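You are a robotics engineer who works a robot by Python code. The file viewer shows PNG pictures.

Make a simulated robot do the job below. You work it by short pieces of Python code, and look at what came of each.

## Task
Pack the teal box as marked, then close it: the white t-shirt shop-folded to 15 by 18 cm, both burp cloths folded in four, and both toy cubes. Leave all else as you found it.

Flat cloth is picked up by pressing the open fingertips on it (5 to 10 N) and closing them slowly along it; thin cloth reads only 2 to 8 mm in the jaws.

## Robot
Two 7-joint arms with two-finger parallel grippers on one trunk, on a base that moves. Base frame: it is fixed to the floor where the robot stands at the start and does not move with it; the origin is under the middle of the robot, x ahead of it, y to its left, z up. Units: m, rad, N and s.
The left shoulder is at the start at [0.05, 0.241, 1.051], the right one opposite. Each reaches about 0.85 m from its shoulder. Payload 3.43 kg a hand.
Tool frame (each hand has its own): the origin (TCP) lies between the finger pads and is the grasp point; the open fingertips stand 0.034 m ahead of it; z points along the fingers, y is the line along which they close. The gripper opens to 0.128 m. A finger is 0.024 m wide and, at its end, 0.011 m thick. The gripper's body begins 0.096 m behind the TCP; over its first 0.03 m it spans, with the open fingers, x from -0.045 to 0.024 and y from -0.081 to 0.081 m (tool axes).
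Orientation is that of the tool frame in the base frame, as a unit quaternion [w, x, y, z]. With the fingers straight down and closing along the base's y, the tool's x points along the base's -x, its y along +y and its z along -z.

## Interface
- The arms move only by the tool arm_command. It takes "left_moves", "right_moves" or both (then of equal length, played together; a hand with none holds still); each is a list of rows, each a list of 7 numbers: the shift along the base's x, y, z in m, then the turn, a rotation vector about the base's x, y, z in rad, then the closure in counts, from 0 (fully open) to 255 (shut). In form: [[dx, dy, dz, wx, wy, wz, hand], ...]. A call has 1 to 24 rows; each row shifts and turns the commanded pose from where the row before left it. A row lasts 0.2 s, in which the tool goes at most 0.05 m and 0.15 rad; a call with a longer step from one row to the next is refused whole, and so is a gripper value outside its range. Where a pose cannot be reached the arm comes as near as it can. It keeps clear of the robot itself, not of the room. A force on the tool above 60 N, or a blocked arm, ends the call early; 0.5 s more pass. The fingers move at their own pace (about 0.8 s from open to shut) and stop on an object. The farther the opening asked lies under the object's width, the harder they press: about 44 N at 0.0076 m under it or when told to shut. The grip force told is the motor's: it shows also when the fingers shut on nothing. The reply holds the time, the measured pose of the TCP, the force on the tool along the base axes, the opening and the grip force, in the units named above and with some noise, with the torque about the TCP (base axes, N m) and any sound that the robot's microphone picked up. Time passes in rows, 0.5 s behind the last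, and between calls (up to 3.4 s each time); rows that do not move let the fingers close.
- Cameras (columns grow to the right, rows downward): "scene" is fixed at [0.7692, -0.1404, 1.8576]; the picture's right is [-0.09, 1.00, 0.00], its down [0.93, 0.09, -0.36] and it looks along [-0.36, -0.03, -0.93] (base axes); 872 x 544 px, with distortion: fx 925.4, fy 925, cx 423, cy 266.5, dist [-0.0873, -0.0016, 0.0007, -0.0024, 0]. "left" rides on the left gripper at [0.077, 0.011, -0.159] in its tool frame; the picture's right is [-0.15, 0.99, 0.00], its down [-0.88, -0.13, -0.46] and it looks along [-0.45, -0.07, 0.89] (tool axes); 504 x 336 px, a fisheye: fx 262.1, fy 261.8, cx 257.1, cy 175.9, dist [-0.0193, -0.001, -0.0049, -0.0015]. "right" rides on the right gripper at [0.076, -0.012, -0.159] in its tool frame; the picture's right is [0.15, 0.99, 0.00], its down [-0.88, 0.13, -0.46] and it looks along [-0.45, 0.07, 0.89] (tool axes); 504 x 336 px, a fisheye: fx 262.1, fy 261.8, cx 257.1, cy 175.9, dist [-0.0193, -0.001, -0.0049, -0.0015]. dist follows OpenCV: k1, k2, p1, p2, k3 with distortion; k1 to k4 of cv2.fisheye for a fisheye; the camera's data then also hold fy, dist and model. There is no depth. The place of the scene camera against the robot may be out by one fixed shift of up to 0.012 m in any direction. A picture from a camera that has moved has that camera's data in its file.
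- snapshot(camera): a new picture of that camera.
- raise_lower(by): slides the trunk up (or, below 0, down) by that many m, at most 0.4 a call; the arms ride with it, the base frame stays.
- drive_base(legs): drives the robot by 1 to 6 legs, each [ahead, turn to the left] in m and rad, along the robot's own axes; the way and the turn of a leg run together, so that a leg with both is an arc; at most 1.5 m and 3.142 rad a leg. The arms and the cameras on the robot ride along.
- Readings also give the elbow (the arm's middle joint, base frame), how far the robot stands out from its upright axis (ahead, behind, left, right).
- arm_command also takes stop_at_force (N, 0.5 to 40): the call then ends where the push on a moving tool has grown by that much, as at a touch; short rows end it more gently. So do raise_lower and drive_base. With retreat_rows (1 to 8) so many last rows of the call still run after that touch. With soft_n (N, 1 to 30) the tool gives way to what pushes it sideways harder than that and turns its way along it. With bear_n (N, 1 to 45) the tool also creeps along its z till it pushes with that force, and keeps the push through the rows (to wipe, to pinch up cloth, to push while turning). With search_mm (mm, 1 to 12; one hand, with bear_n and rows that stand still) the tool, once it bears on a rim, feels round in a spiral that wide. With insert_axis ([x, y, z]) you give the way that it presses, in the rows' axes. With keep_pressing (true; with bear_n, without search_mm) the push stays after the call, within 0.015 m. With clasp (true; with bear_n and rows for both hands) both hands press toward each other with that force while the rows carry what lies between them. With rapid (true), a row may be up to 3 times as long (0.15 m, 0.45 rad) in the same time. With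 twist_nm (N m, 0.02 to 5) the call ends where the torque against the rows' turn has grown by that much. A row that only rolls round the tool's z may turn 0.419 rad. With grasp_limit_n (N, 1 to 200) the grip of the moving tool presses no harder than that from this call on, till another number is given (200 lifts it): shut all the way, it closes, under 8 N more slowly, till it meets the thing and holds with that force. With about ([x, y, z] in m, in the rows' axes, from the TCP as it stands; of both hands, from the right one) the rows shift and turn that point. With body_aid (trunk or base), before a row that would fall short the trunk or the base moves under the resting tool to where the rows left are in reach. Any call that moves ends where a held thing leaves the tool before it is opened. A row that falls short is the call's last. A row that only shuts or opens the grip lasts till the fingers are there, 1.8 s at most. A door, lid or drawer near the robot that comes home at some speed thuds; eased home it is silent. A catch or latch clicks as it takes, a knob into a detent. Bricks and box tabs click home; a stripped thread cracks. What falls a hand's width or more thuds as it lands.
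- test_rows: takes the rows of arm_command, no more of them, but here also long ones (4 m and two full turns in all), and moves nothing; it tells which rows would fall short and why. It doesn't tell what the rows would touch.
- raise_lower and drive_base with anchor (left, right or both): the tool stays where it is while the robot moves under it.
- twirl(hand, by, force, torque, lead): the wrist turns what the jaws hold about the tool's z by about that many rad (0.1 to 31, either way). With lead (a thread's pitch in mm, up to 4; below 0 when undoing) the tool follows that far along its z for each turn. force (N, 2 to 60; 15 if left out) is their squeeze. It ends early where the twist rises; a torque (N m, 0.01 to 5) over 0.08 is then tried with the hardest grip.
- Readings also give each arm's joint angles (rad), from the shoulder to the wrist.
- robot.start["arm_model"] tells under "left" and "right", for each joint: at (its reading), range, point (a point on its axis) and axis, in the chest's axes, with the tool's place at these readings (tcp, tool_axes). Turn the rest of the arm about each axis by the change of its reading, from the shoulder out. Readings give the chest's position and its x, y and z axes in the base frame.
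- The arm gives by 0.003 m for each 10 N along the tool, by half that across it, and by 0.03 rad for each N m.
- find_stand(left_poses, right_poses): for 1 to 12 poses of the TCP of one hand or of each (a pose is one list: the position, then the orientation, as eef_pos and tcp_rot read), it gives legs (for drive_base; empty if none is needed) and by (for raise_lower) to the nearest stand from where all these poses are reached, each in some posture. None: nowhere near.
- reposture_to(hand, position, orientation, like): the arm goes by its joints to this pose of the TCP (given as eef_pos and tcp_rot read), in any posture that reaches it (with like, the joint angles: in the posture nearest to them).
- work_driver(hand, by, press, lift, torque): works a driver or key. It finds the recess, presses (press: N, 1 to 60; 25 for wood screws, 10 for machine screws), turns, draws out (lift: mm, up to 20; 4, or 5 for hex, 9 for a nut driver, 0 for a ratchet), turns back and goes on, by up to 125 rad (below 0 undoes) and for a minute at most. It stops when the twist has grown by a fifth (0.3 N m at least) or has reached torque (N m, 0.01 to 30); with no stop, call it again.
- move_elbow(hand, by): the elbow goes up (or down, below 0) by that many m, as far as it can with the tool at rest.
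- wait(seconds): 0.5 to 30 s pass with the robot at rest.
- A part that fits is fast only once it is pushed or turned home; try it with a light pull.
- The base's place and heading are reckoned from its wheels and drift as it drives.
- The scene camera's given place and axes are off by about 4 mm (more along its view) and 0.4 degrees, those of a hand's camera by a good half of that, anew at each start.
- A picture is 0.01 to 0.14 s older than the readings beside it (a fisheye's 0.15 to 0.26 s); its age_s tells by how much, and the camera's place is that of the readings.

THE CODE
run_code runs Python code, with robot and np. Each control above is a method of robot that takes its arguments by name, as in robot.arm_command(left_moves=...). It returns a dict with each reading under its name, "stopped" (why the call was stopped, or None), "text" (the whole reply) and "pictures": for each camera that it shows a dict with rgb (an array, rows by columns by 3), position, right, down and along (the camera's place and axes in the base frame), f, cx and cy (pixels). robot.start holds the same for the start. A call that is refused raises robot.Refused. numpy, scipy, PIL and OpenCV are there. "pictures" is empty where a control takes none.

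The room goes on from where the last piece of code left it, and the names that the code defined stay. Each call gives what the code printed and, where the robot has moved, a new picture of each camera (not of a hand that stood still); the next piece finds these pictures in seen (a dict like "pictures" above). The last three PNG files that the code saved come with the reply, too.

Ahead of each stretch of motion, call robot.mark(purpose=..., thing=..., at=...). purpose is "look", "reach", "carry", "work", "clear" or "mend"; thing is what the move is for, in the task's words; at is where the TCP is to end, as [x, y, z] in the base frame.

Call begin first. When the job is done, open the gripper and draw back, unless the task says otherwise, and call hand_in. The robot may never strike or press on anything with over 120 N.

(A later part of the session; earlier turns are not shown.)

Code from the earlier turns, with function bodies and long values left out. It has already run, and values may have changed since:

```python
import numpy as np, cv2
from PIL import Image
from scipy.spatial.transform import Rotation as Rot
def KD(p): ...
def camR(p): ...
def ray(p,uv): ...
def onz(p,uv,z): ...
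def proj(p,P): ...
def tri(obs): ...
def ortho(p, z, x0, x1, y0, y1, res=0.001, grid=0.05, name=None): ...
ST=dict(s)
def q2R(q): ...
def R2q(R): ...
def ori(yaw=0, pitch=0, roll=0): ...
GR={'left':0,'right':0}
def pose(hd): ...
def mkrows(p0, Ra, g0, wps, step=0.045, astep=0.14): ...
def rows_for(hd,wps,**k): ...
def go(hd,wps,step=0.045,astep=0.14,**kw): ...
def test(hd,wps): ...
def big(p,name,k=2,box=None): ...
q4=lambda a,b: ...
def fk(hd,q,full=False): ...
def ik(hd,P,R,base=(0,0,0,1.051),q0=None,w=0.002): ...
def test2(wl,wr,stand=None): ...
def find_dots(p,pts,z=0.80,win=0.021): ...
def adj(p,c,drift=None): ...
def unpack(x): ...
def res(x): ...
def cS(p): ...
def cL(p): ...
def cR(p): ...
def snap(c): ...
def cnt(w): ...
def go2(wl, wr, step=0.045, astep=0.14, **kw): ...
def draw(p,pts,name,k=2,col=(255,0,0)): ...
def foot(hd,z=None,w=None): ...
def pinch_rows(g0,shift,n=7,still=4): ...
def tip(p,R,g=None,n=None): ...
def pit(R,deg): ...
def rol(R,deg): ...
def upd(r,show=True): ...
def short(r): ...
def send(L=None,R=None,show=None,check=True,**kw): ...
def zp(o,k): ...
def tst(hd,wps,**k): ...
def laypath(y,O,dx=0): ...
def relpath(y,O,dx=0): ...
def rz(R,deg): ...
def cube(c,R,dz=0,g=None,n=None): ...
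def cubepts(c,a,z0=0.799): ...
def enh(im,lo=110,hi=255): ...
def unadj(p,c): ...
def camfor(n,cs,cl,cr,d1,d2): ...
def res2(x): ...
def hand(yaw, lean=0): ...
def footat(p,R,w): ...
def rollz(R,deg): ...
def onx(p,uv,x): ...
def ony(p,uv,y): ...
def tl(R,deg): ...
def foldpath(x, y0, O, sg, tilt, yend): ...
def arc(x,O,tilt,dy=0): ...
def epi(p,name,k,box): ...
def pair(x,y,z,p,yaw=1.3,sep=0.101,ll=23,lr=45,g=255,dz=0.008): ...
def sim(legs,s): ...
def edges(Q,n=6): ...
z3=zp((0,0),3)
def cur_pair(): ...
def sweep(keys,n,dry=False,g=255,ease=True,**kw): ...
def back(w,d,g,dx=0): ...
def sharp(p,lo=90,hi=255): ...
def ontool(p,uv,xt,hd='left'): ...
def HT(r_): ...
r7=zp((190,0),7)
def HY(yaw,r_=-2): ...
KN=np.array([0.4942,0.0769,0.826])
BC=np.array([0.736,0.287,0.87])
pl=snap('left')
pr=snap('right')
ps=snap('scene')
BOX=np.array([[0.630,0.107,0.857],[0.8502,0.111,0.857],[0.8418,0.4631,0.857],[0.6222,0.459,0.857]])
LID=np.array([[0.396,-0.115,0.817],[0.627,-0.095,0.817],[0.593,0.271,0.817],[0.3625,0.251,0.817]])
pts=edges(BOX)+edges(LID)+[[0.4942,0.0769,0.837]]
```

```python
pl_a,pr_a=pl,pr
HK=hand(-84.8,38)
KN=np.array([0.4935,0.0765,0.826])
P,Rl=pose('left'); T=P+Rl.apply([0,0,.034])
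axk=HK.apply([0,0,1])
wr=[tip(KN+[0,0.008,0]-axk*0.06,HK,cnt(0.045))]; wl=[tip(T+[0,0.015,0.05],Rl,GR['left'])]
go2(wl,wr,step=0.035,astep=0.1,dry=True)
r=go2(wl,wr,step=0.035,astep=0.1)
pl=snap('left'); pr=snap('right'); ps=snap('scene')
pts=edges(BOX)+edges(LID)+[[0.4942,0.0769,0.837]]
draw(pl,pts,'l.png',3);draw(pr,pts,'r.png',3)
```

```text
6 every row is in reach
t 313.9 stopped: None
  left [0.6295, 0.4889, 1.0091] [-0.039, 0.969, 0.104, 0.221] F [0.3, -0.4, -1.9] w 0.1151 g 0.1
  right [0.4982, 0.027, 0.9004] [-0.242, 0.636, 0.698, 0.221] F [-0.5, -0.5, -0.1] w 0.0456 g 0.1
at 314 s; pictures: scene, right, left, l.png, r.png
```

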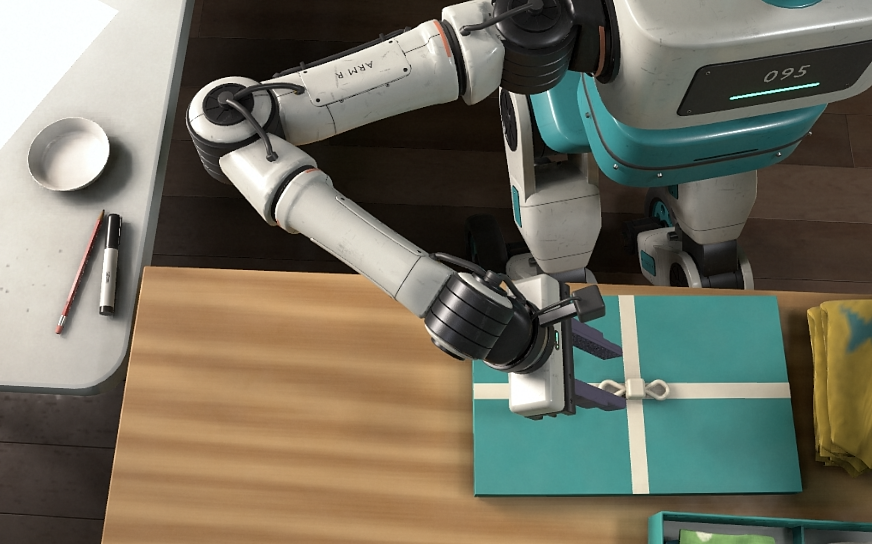

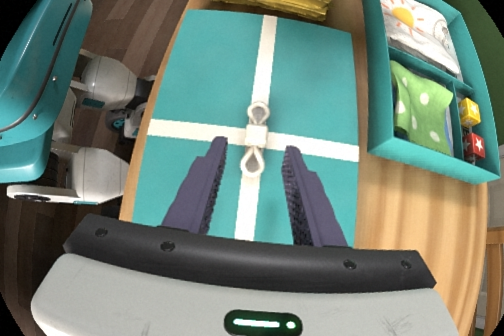

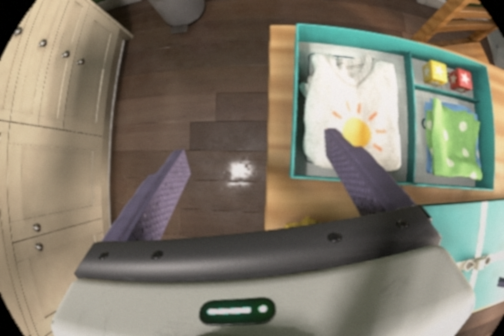

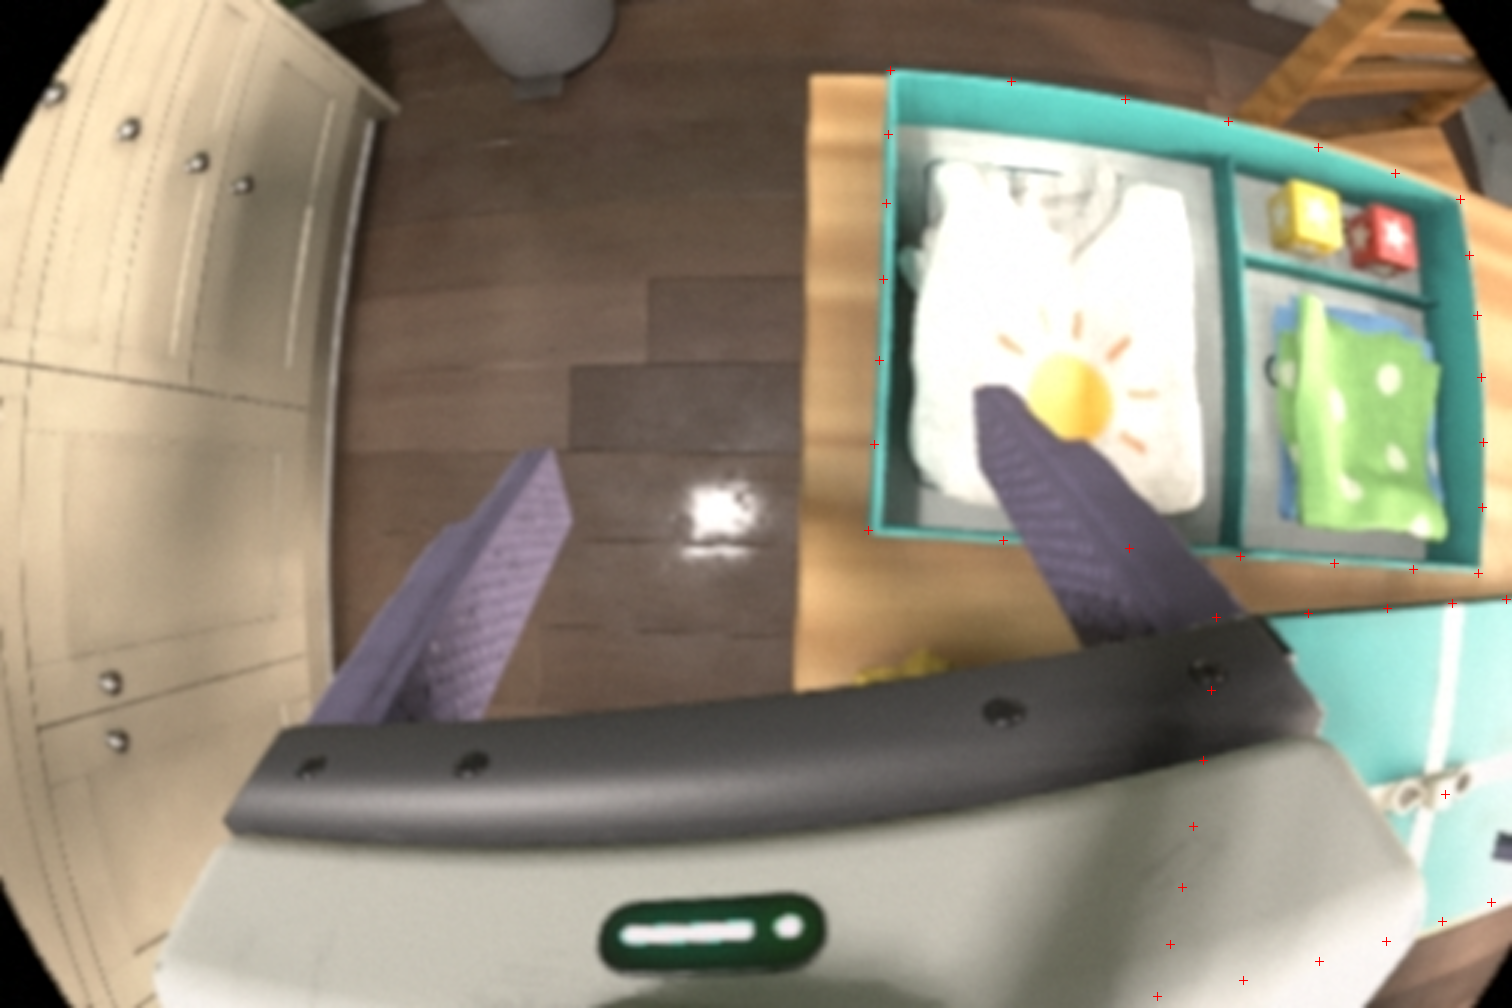

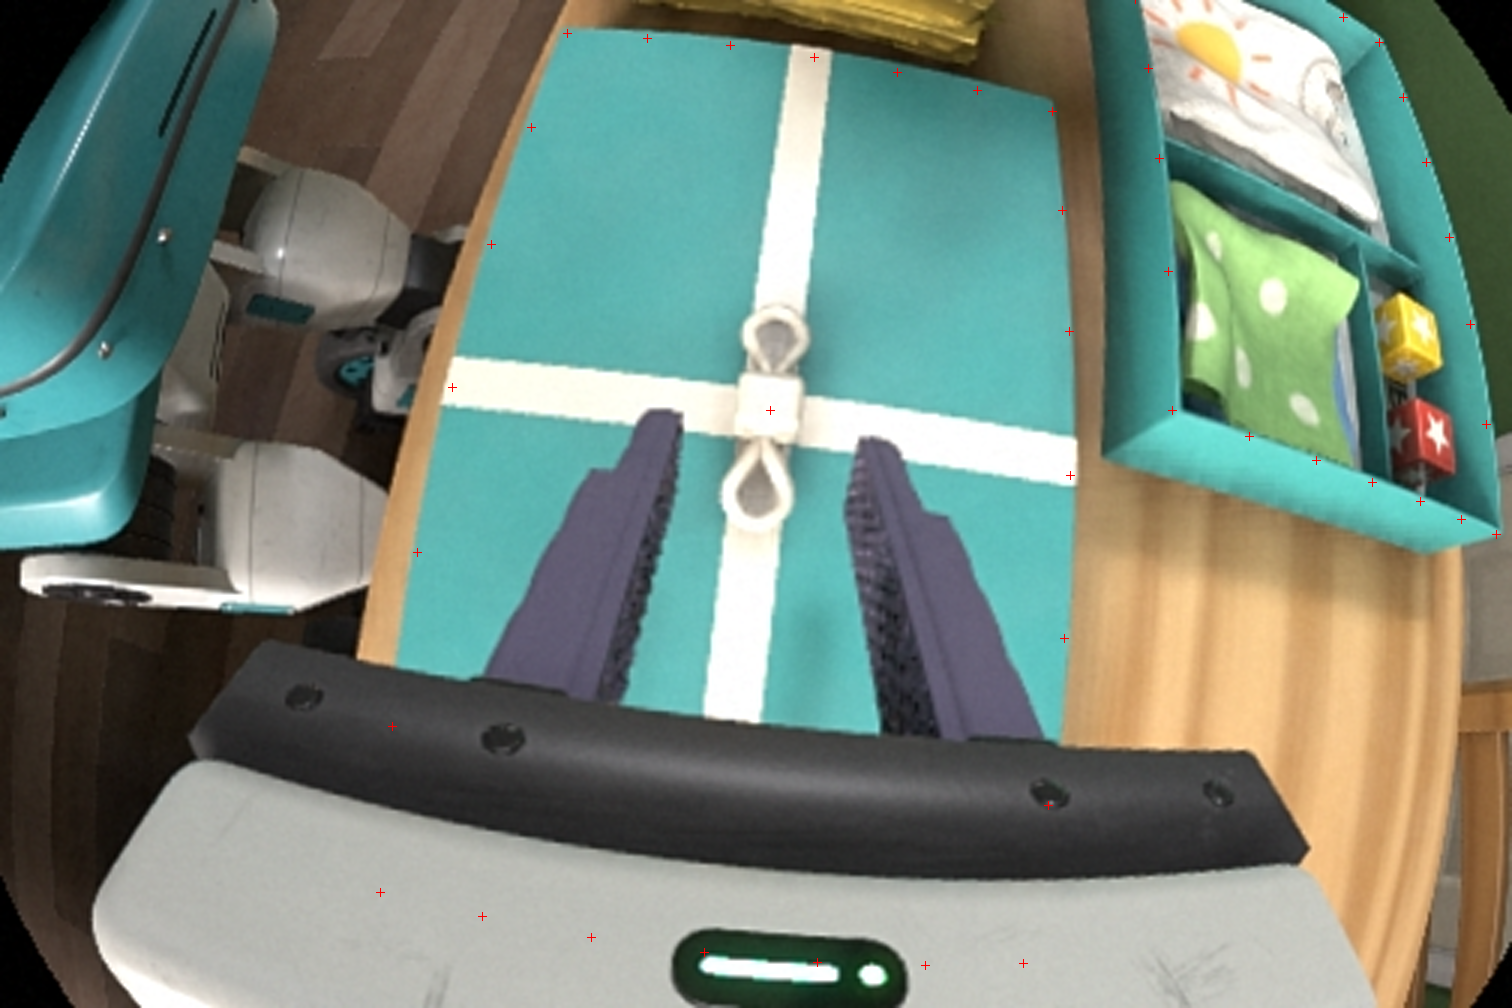

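```python
from scipy.optimize import least_squares
from scipy.ndimage import map_coordinates
def teal(p):
    im=p['rgb'].astype(float); return (im[...,1]+im[...,2])/2-im[...,0]
def rect(q):
    cx,cy,th,W_,L_,z=q; c,s=np.cos(th),np.sin(th)
    return np.array([[cx+c*a*W_/2-s*b*L_/2,cy+s*a*W_/2+c*b*L_/2,z] for a,b in[(-1,-1),(1,-1),(1,1),(-1,1)]])  # NR FR FL NL
def edgepts(p,Q,side,ts,w=6,minc=25):
    T=teal(p);A,B=Q[side],Q[(side+1)%4];C=Q.mean(0);out=[]
    for t in ts:
        X=A+(B-A)*t;u,u2,uc=proj(p,[X,X+(B-A)*0.01,X+(C-(A+B)/2)*0.05]);d=(u2-u)/np.linalg.norm(u2-u);n=np.array([-d[1],d[0]])
        if n@(uc-u)>0:n=-n
        s=np.arange(-w,w+.01,.25);prof=0;H,Wd=T.shape
        if not(w<u[0]<Wd-w and w<u[1]<H-w): continue
        for k in(-1,0,1): prof=prof+map_coordinates(T,[u[1]+s*n[1]+k*d[1],u[0]+s*n[0]+k*d[0]],order=1)/3
        lo=prof[-6:].mean()
        i=int(np.argmin(np.gradient(prof)));hi=prof[max(0,i-8):i+1].max();lo=prof[i:i+9].min()
        if hi-lo<minc or hi<15 or lo>20: continue
        m=(hi+lo)/2;j=[k for k in range(max(0,i-8),min(len(s)-1,i+8)) if prof[k]>=m>prof[k+1]]
        if not j: continue
        j=j[-1];out.append(u+n*(s[j]+.25*(prof[j]-m)/(prof[j]-prof[j+1])))
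    return np.array(out)
def edres(p,uv,Q,side):
    A,B=Q[side],Q[(side+1)%4];o=np.array(p['position']);n=np.cross(A-o,B-o);n/=np.linalg.norm(n)
    return ray(p,uv)@n*p['f']
ql=np.array([0.4945,0.078,np.radians(5.2),0.232,0.368,0.822])
ts=np.linspace(0.04,0.96,30)
obs=[]
for nm,p,sides in [('pr',pr,{1:ts[8:],2:ts,3:ts[:22]}),('pr_a',pr_a,{1:ts[19:],2:ts})]:
    for sd,tt in sides.items():
        e=edgepts(p,rect(ql),sd,tt); obs.append((nm,p,sd,e))
def f(q): return np.concatenate([edres(p,e,rect(q),sd) for nm,p,sd,e in obs if len(e)]+[[(q[4]-0.368)*1e3]])
s=least_squares(f,ql,loss='soft_l1',f_scale=0.3,x_scale=0.01);print(s.x.round(4),np.degrees(s.x[2]))
for nm,p,sd,e in obs: rr=edres(p,e,rect(s.x),sd);print(nm,sd,len(e),rr.mean().round(2),rr.std().round(2))
print('knot',tri([(pr,z3(770,410)),(pr_a,z3(151,766))]))
big(pr,'r.png',12,(225,90,290,185))
```

```text
[0.4943 0.0735 0.0983 0.2267 0.368  0.827 ] 5.634822223835248
pr 1 21 -0.08 0.12
pr 2 27 0.03 0.24
pr 3 20 -0.01 0.08
pr_a 1 11 0.15 0.12
pr_a 2 27 -0.04 0.14
knot (array([0.4933, 0.0779, 0.8351]), [0.001, 0.001])
at 314 s; pictures: r.png
```

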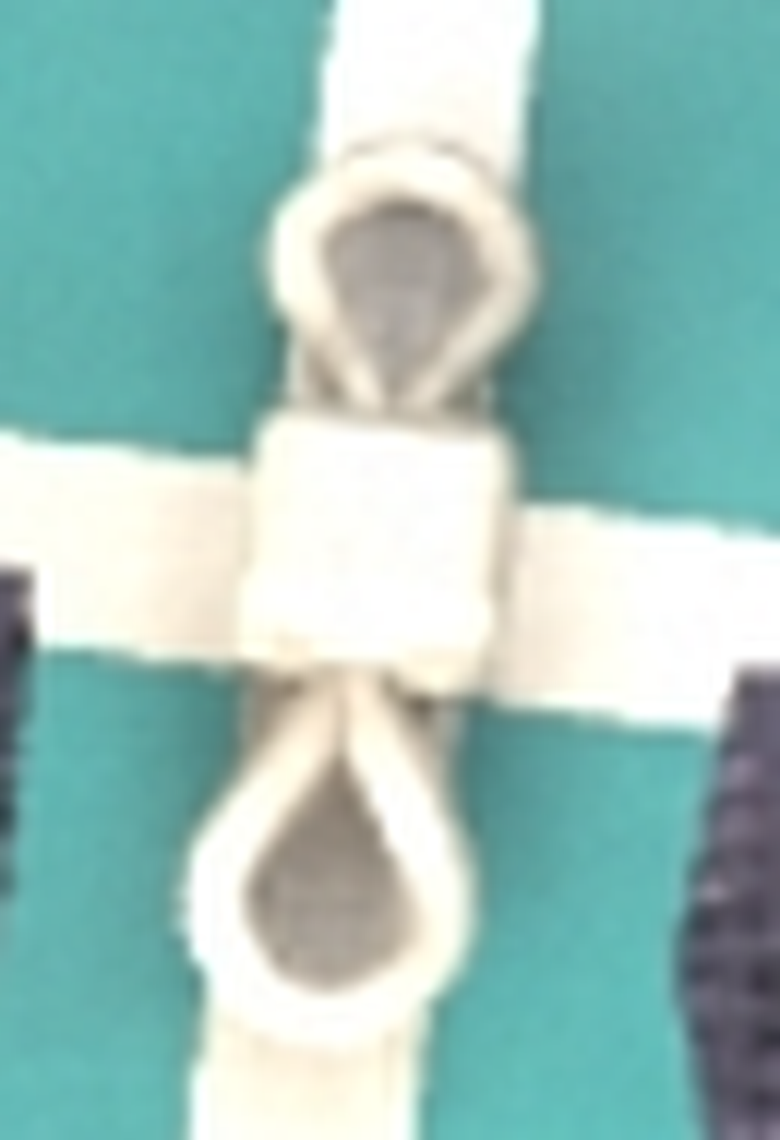

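```python
def sil(p,q,side,zb):
    Q=rect(q);A,B=Q[side],Q[(side+1)%4];n=(A+B)/2-Q.mean(0);n/=np.linalg.norm(n)
    if (np.array(p['position'])-A)@n>0: Q=Q.copy();Q[:,2]=zb
    return Q
qb=np.array([0.736,0.285,np.radians(1.3),0.22,0.352,0.857])
ob=[]
for nm,p,sides in [('pr',pr,{0:ts[2:28],1:ts[2:],3:ts[14:]}),('pr_a',pr_a,{1:ts[6:],2:ts[:20],3:ts[1:23]}),('pl',pl,{0:ts,1:ts,2:ts,3:np.r_[ts[:4],ts[16:]]}),('pl_a',pl_a,{1:ts[4:],2:ts,3:np.r_[ts[:4],ts[15:23]]})]:
    for sd,tt in sides.items(): ob.append((nm,p,sd,edgepts(p,sil(p,qb,sd,0.80),sd,tt,minc=15)))
def fb(q,O=ob): return np.concatenate([edres(p,e,sil(p,q,sd,0.80),sd) for nm,p,sd,e in O if len(e)])
sb=least_squares(fb,qb,loss='soft_l1',f_scale=0.3,x_scale=0.01);print('box',sb.x.round(4),np.degrees(sb.x[2]))
for nm,p,sd,e in ob:
    if len(e): rr=edres(p,e,sil(p,sb.x,sd,0.80),sd);print(nm,sd,len(e),rr.mean().round(2),rr.std().round(2))
# scene: lid and box in one picture
os_=[('lid',sd,edgepts(ps,sil(ps,s.x,sd,0.80),sd,tt,w=9,minc=12)) for sd,tt in {0:ts,1:ts,2:ts,3:ts[:15]}.items()]
for z in (0.822,0.827):
    g=lambda q:np.concatenate([edres(ps,e,sil(ps,np.r_[q,z],sd,0.80),sd) for _,sd,e in os_ if len(e)])
    ss=least_squares(g,s.x[:5],loss='soft_l1',f_scale=0.3,x_scale=0.01);print('scene lid',z,ss.x.round(4),np.degrees(ss.x[2]),[len(e) for _,_,e in os_],g(ss.x).std())
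eb=edgepts(ps,rect(sb.x),3,ts[10:],w=9,minc=12);Xb=onz(ps,eb,0.857);k=np.polyfit(Xb[:,1],Xb[:,0],1);print('scene box near edge',len(eb),-np.degrees(np.arctan(k[0])),np.polyval(k,0.2))
draw(pr,edges(rect(sb.x))+edges(rect(s.x)),'r.png',3);draw(pl,edges(rect(sb.x))+edges(rect(s.x)),'l.png',3)
```

```text
box [0.7356 0.284  0.0264 0.2203 0.3505 0.859 ] 1.5103845335595416
pr 0 26 0.26 0.14
pr 1 28 1.09 0.17
pr 3 16 -0.53 0.18
pr_a 1 24 -0.05 0.14
pr_a 2 20 0.25 0.2
pr_a 3 22 0.13 0.09
pl 0 30 -0.8 0.25
pl 1 30 -0.16 0.27
pl 2 30 0.93 0.1
pl 3 18 0.06 0.21
pl_a 1 22 -0.11 0.22
pl_a 2 30 -0.54 0.2
pl_a 3 12 0.06 0.3
scene lid 0.822 [0.4946 0.0745 0.0958 0.2274 0.3632] 5.487628279596573 [19, 29, 27, 14] 0.17791977933501946
scene lid 0.827 [0.4956 0.0735 0.0958 0.2257 0.3612] 5.48762827995825 [19, 29, 27, 14] 0.17791977933991301
scene box near edge 18 1.3718603518024048 0.6290017201682961
at 314 s; pictures: r.png, l.png
```

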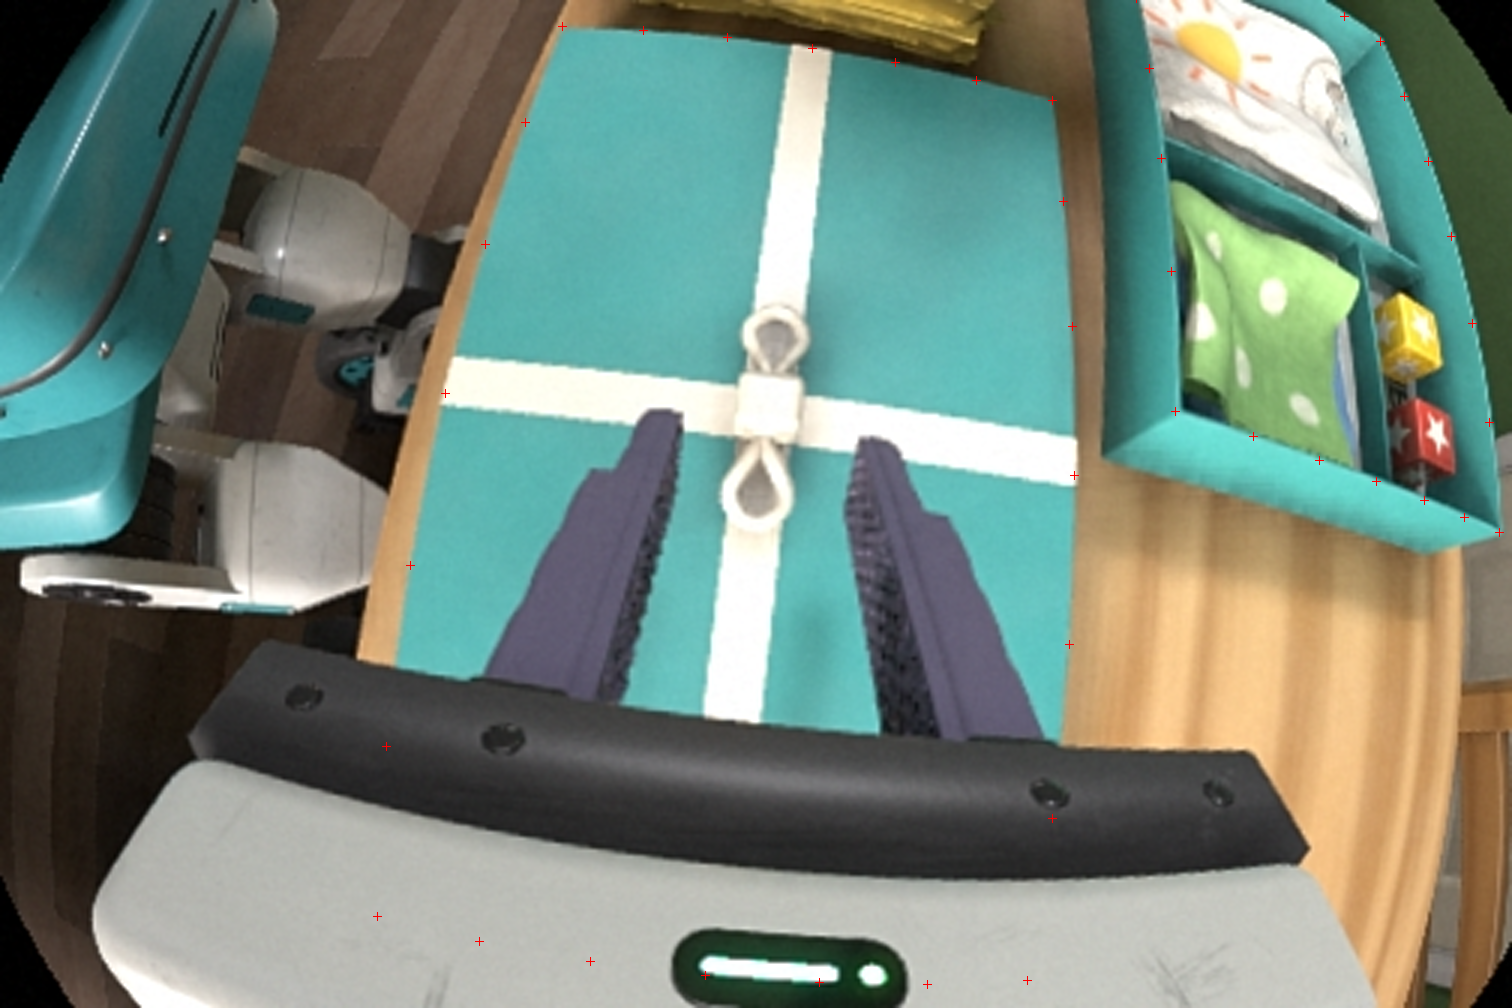

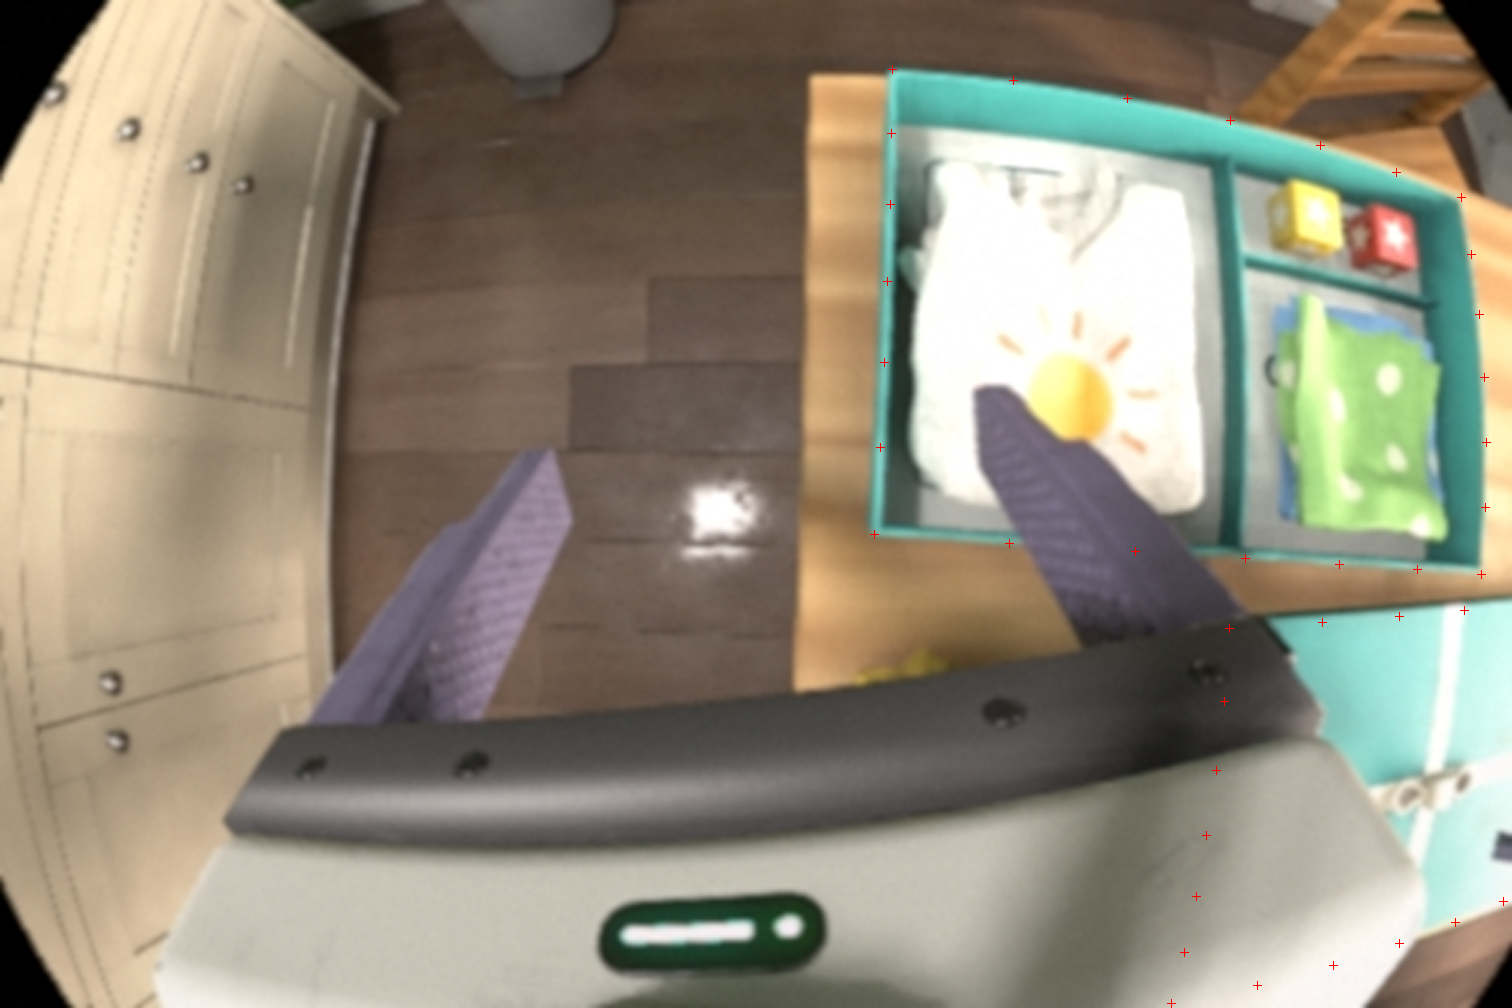

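```python
pr_b,pl_b,ps_b=pr,pl,ps
QB=sb.x.copy()
HK=hand(-84.5,36); gk=cnt(0.04)
TK=np.array([0.4932,0.085,0.838])
H2=hand(-88.6,36)
print(tst('right',[tip(TK,HK,gk),tip(TK+[0,0,0.08],HK,gk),tip([0.7356,0.291,0.925],H2,gk),tip([0.745,0.30,0.92],H2,gk),tip([0.7356,0.291,0.865],H2,gk)]))
robot.mark(purpose='reach',thing='lid of the teal box',at=[float(v) for v in tip(TK-[0,0,0.006],HK)[0]])
r=go('right',[tip(TK+[0,-0.006,0.012],HK,gk,3),tip(TK,HK,gk,2)])
if not r['stopped']:
    r=send(R=[[0,0,-0.0015,0,0,0,gk]]*9,stop_at_force=5)
P,Rr=pose('right');print(P+Rr.apply([0,0,.034]))
pr=snap('right');big(pr,'r.png',8,(190,90,320,220))
```

```text
(15, 'every row is in reach')
t 315.4 stopped: None
  right [0.4955, 0.065, 0.8649] [-0.227, 0.641, 0.704, 0.206] F [0.0, -0.3, 0.3] w 0.0416 g 0.0
t 317.6 stopped: stopped in row 8 (right hand): the force on the tool changed by as much as was asked; the commanded pose now lies on the row's line, as far along as the tool got
  right [0.4957, 0.065, 0.8577] [-0.227, 0.641, 0.703, 0.207] F [0.4, 0.1, 0.3] w 0.0416 g 0.0
[0.4939 0.0848 0.8301]
at 318 s; pictures: scene, right, r.png
```

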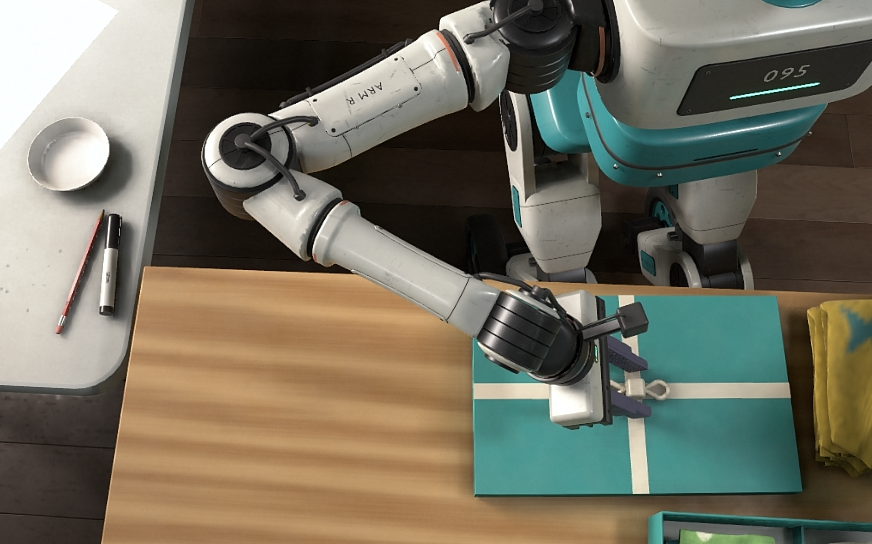

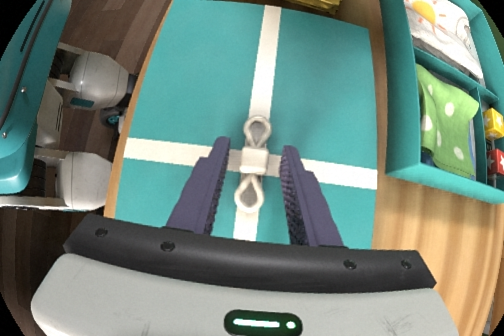

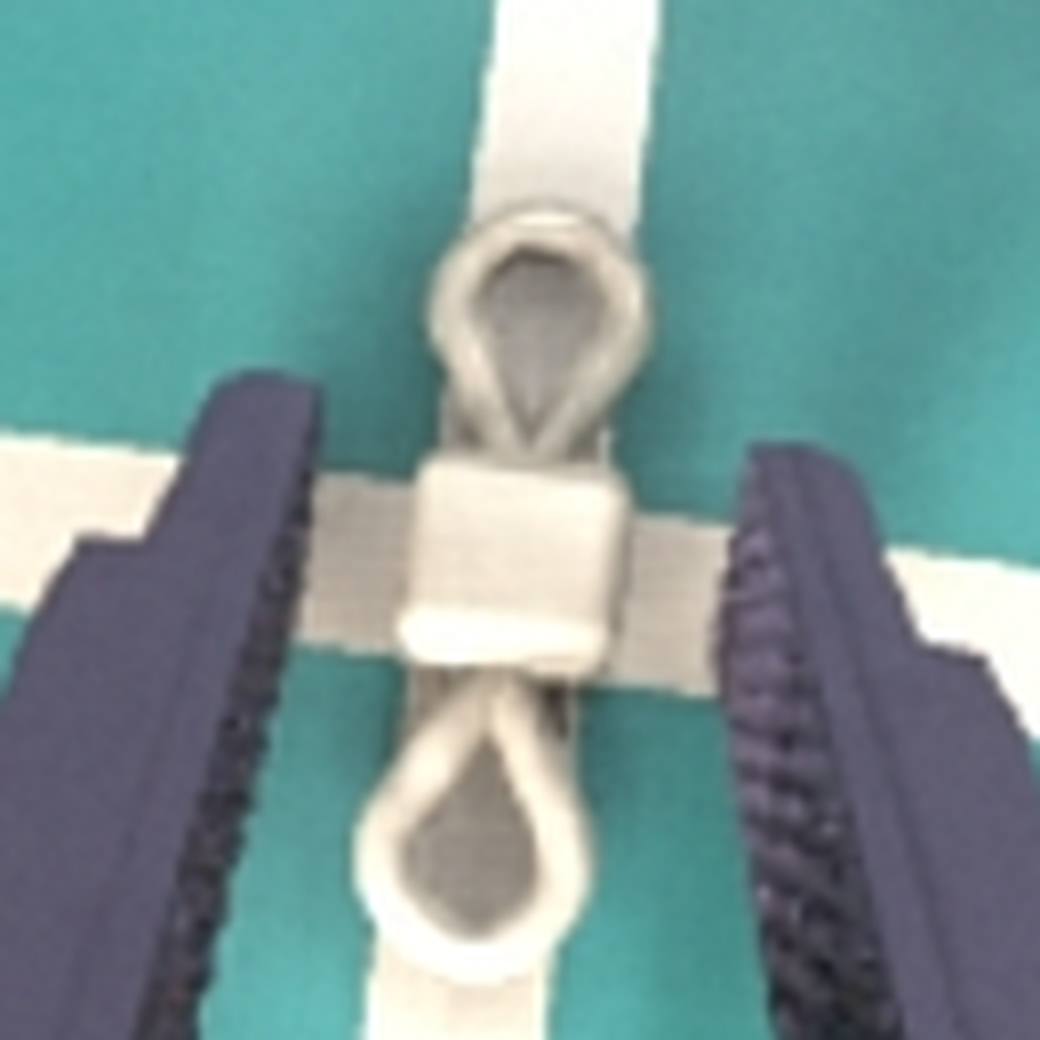

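```python
pr_c=pr; PC=pose('right')
r=send(R=[[0,0,0.0002,0,0,0,cnt(0.028)],[0,0,0,0,0,0,cnt(0.02)],[0,0,0,0,0,0,255],[0,0,0,0,0,0,255]])
if 0.014<ST['right_width']<0.026:
    robot.mark(purpose='carry',thing='lid of the teal box',at=[0.7356,0.271,0.894])
    P,Rr=pose('right');T=P+Rr.apply([0,0,.034])
    r=go('right',[tip(T+[0,0,0.012],Rr,255,2),tip(T+[0.003,0.003,0.082],Rr,255,4)])
pl=snap('left'); pr=snap('right'); ps=snap('scene')
big(pr,'r.png',3); big(pl,'l.png',3)
```

```text
t 319.0 stopped: None
  right [0.4956, 0.065, 0.8578] [-0.227, 0.641, 0.704, 0.206] F [0.9, 0.8, -0.8] w 0.021 g 43.8
t 320.7 stopped: None
  right [0.499, 0.0682, 0.9396] [-0.227, 0.641, 0.704, 0.206] F [-0.2, 0.2, -1.6] w 0.021 g 43.4
at 321 s; pictures: scene, right, r.png, l.png
```

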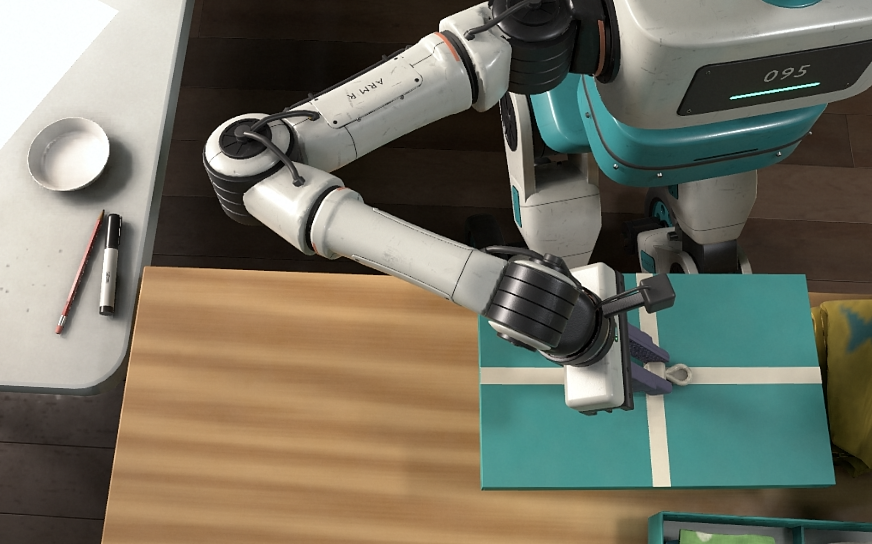

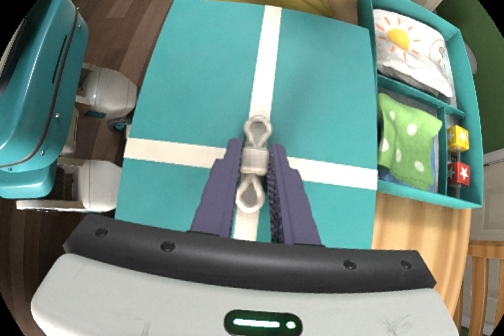

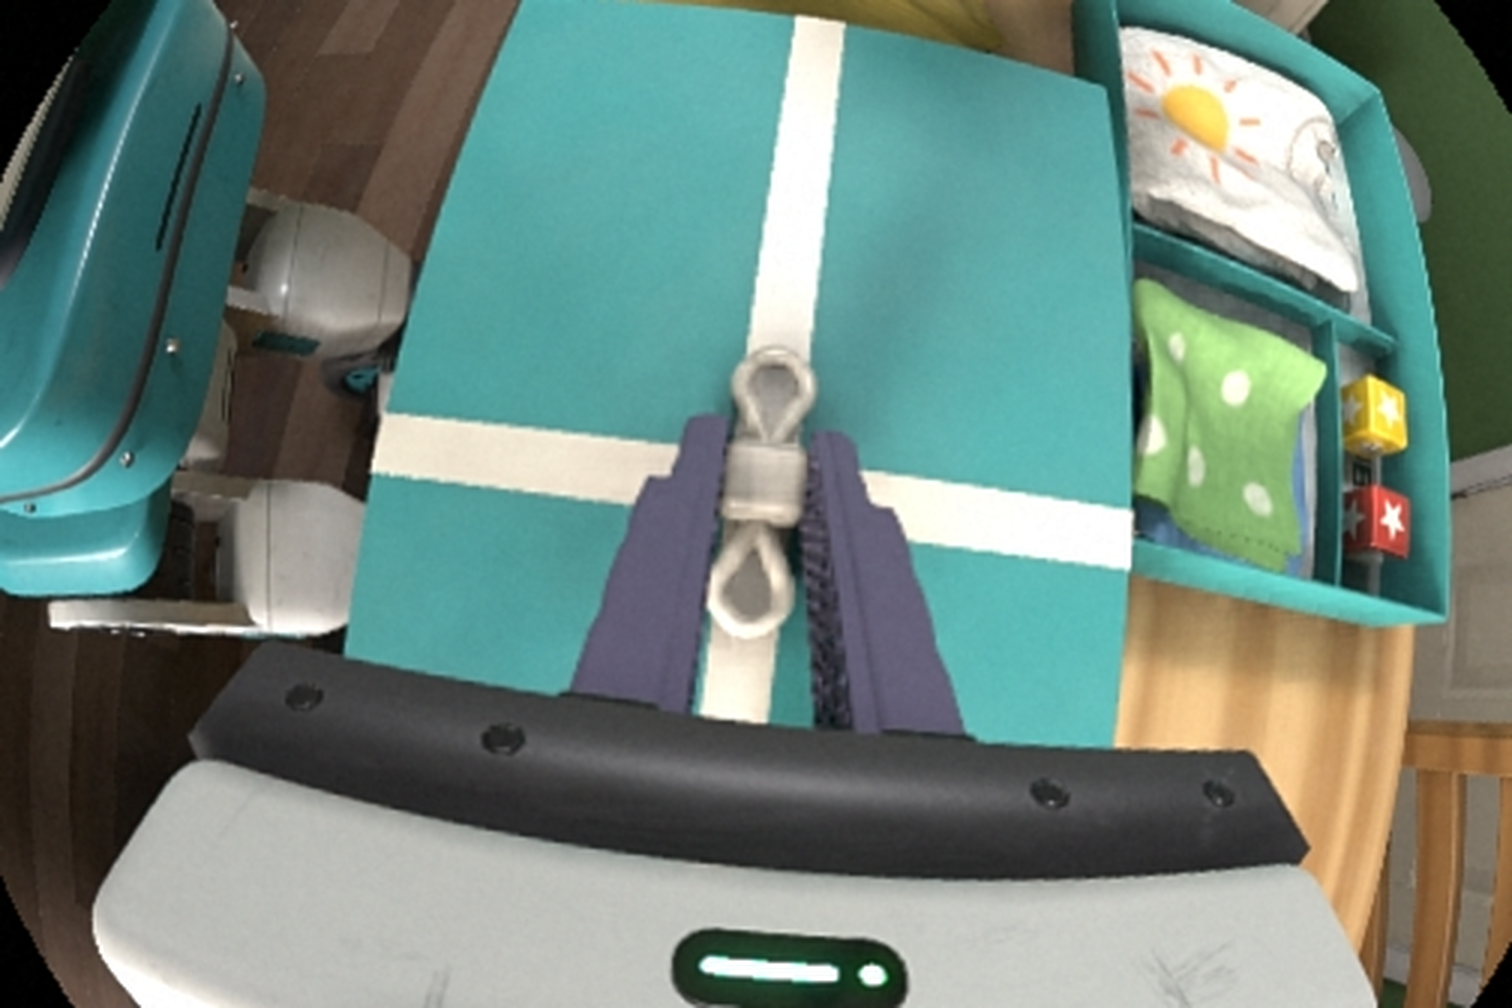

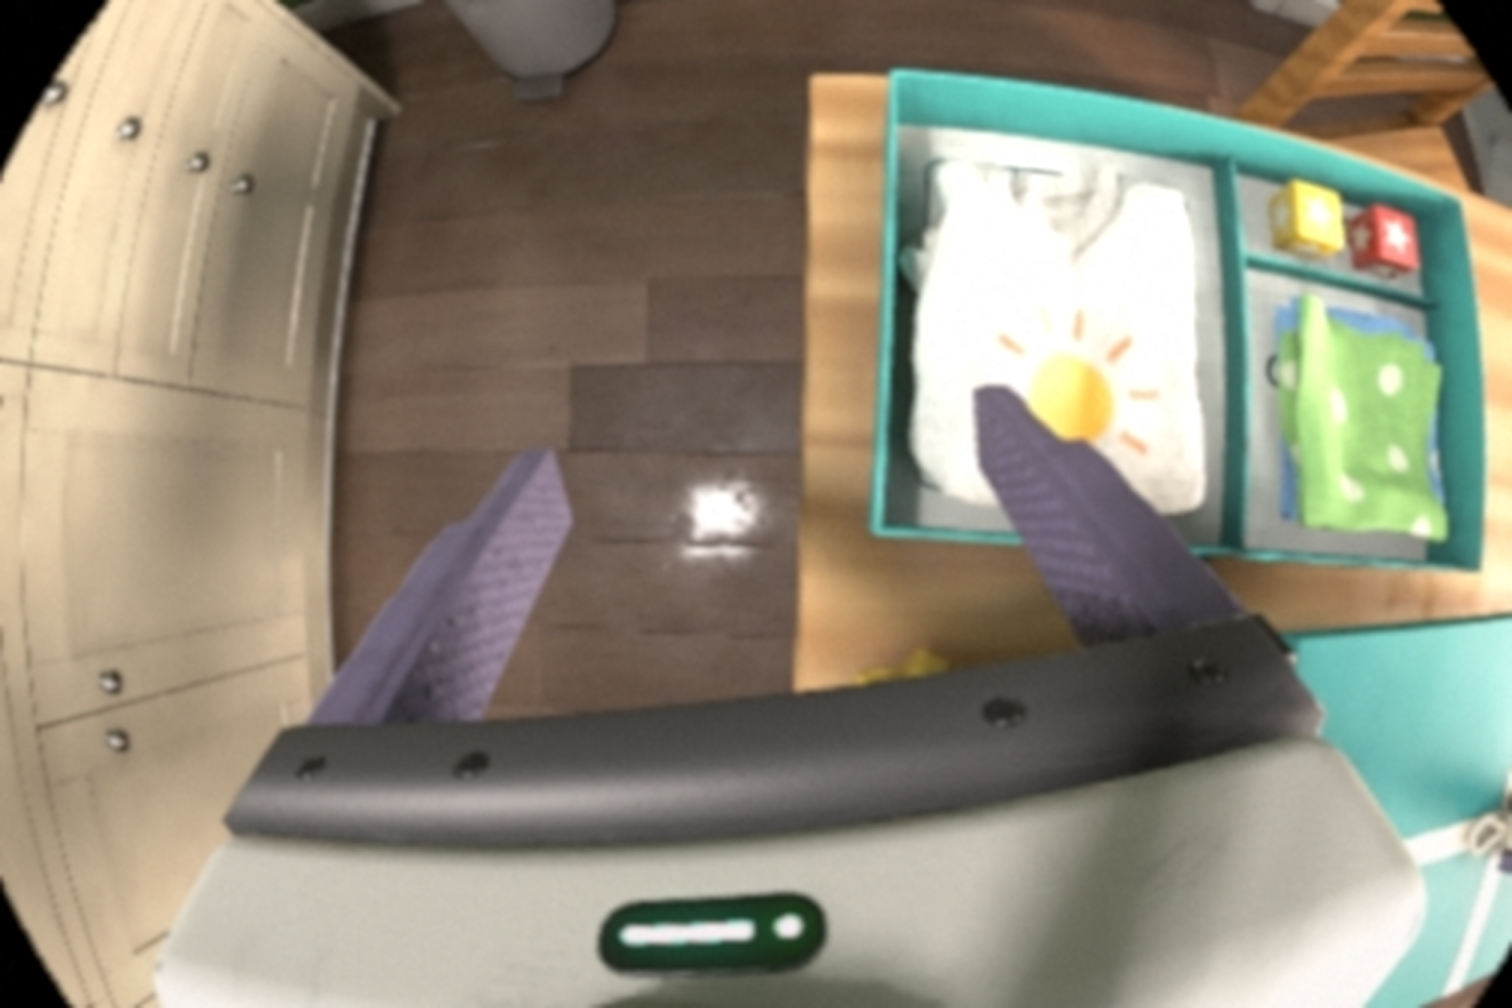

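```python
P,Rr=pose('right'); dz=P[2]-PC[0][2]; zl=0.8225+dz
def ribbon(p,q,axis,tt):
    # centre line points of the white ribbon; axis 0: along the lid's x, 1: along its y
    Q=rect(q);C=Q.mean(0);ex=(Q[1]-Q[0])/2;ey=(Q[3]-Q[0])/2;a,b=(ex,ey) if axis==0 else (ey,ex);bn=b/np.linalg.norm(b)
    T=teal(p);out=[];s_=np.arange(-0.02,0.0201,0.0001)
    for t in tt:
        X=C+a*t+np.outer(s_,bn);u=proj(p,X);v=map_coordinates(T,[u[:,1],u[:,0]],order=1)
        m=(np.r_[v[:30],v[-30:]].mean()+v[170:230].mean())/2;i=np.where(v<m)[0]
        if len(i): out.append(X[int((i[0]+i[-1])/2)])
    return np.array(out)
def fitlid(p,q0,sides):
    O=[(sd,edgepts(p,rect(q0),sd,tt)) for sd,tt in sides.items()]
    g=lambda q:np.concatenate([edres(p,e,rect(np.r_[q,q0[5]]),sd) for sd,e in O if len(e)]+[[(q[4]-q0[4])*1e3]])
    x=least_squares(g,q0[:5],loss='soft_l1',f_scale=0.3,x_scale=0.01).x;q=np.r_[x,q0[5]]
    rb=ribbon(p,q,0,np.r_[np.linspace(-.9,-.35,10),np.linspace(.4,.9,10)]);ey=np.array([-np.sin(q[2]),np.cos(q[2])]);o=((rb[:,:2]-q[:2])@ey).mean()
    q[:2]+=ey*o;q[4]-=2*o
    rb2=ribbon(p,q,1,np.linspace(.3,.9,10));ex=np.array([np.cos(q[2]),np.sin(q[2])])
    print(q.round(4),np.degrees(q[2]).round(2),[len(e) for _,e in O],g(x).std().round(2),'ribbon x off',((rb2[:,:2]-q[:2])@ex).mean().round(4))
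    return q
q1=fitlid(pr_b,np.array([0.4943,0.078,0.0975,0.23,0.366,0.8225]),{1:ts[8:],2:ts,3:ts[:22]})
q2=fitlid(pr_c,np.array([0.4943,0.078,0.0975,0.23,0.366,0.8225]),{1:ts[10:],2:ts[:26],3:ts[:20]})
q3=fitlid(pr,np.array([0.4943+0.0033,0.078+0.003,0.0975,0.23,0.366,zl]),{1:ts[9:14],2:ts[2:26],3:ts[:20]})
print('hand',P,PC[0])
obr=[]
for nm,p,sides in [('pr_b',pr_b,{0:ts[2:28],1:ts[2:],3:ts[14:]}),('pr_a',pr_a,{1:ts[6:],2:ts[:20],3:ts[1:23]}),('pr',pr,{0:ts[8:26],1:ts,2:ts[:16]})]:
    for sd,tt in sides.items(): obr.append((nm,p,sd,edgepts(p,sil(p,QB,sd,0.80),sd,tt,minc=15)))
g=lambda q:np.r_[fb(q,obr),(q[5]-0.857)*500]
sr=least_squares(g,QB,loss='soft_l1',f_scale=0.3,x_scale=0.01);print('box right',sr.x.round(4),np.degrees(sr.x[2]))
for nm,p,sd,e in obr:
    if len(e): rr=edres(p,e,sil(p,sr.x,sd,0.80),sd);print(nm,sd,len(e),rr.mean().round(2),rr.std().round(2))
obl=[('pl',pl,sd,edgepts(pl,sil(pl,QB,sd,0.80),sd,tt,minc=15)) for sd,tt in {0:ts,1:ts,2:ts,3:np.r_[ts[:4],ts[16:]]}.items()]
g=lambda q:np.r_[fb(q,obl),(q[5]-0.857)*5000]
sl=least_squares(g,QB,loss='soft_l1',f_scale=0.3,x_scale=0.01);print('box left',sl.x.round(4),np.degrees(sl.x[2]))
```

```text
[0.4939 0.0793 0.0982 0.2307 0.3663 0.8225] 5.62 [21, 28, 20] 0.17 ribbon x off -0.0003
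[0.494  0.078  0.0969 0.2301 0.3676 0.8225] 5.55 [18, 14, 18] 0.1 ribbon x off -0.0004
[0.4975 0.0822 0.0982 0.23   0.3639 0.9044] 5.62 [5, 12, 18] 0.14 ribbon x off -0.0002
hand [0.499  0.0682 0.9396] [0.4957 0.065  0.8577]
box right [0.7298 0.2774 0.0296 0.208  0.339  0.869 ] 1.6936096987112743
pr_b 0 26 -0.15 0.05
pr_b 1 28 -0.13 0.12
pr_b 3 16 -0.26 0.12
pr_a 1 24 -0.13 0.18
pr_a 2 20 -0.21 0.19
pr_a 3 22 0.18 0.2
pr 0 18 0.25 0.06
pr 1 30 0.3 0.21
pr 2 15 0.48 0.14
box left [0.7359 0.2842 0.0259 0.2213 0.3519 0.857 ] 1.4834382755679154
at 321 s; pictures: none, as the robot has not moved
```

```python
for nm in ('pr_b','pr_a','pr','pl'):
    O=[o for o in obr+obl if o[0]==nm]
    g=lambda q:fb(np.r_[q,0.2207,0.353,0.857],O)
    x=least_squares(g,QB[:3],loss='soft_l1',f_scale=0.3,x_scale=0.01).x;print(nm,x.round(4),np.degrees(x[2]).round(2),g(x).std().round(2))
pl_box,ps_box=pl,ps
LC=np.array([0.4974,0.0818,zl]); LYAW=5.6
RL0=Rot.from_euler('z',LYAW,degrees=True)
rel_p=Rr.inv().apply(LC-P); rel_R=Rr.inv()*RL0
def lidpose(x,y,z,yaw,rx=0,ry=0):
    RL=Rot.from_euler('z',yaw,degrees=True)*Rot.from_euler('xy',[rx,ry],degrees=True); Rh=RL*rel_R.inv()
    return (np.array([x,y,z])-Rh.apply(rel_p),Rh,255)
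wps=[lidpose(0.55,0.126,0.912,4.8)+(2,),lidpose(0.70,0.255,0.912,2.0)+(5,),lidpose(0.7357,0.2845,0.903,1.5)+(2,),lidpose(0.7357,0.2845,0.890,1.5)+(2,)]
print(tst('right',wps))
r=go('right',wps)
pl=snap('left'); pr=snap('right'); ps=snap('scene')
big(pr,'r.png',3); big(pl,'l.png',3); big(ps,'s.png',6,(630,470,872,544))
```

```text
pr_b [0.7378 0.2848 0.0211] 1.21 0.65
pr_a [0.7359 0.2861 0.0269] 1.54 0.32
pr [0.7411 0.2846 0.0265] 1.52 0.78
pl [0.7359 0.2839 0.0257] 1.47 0.33
(11, 'every row is in reach')
t 323.3 stopped: None
  right [0.7371, 0.27, 0.9254] [-0.22, 0.665, 0.68, 0.215] F [1.0, 1.1, 0.8] w 0.021 g 43.1
at 323 s; pictures: scene, right, r.png, l.png, s.png
```

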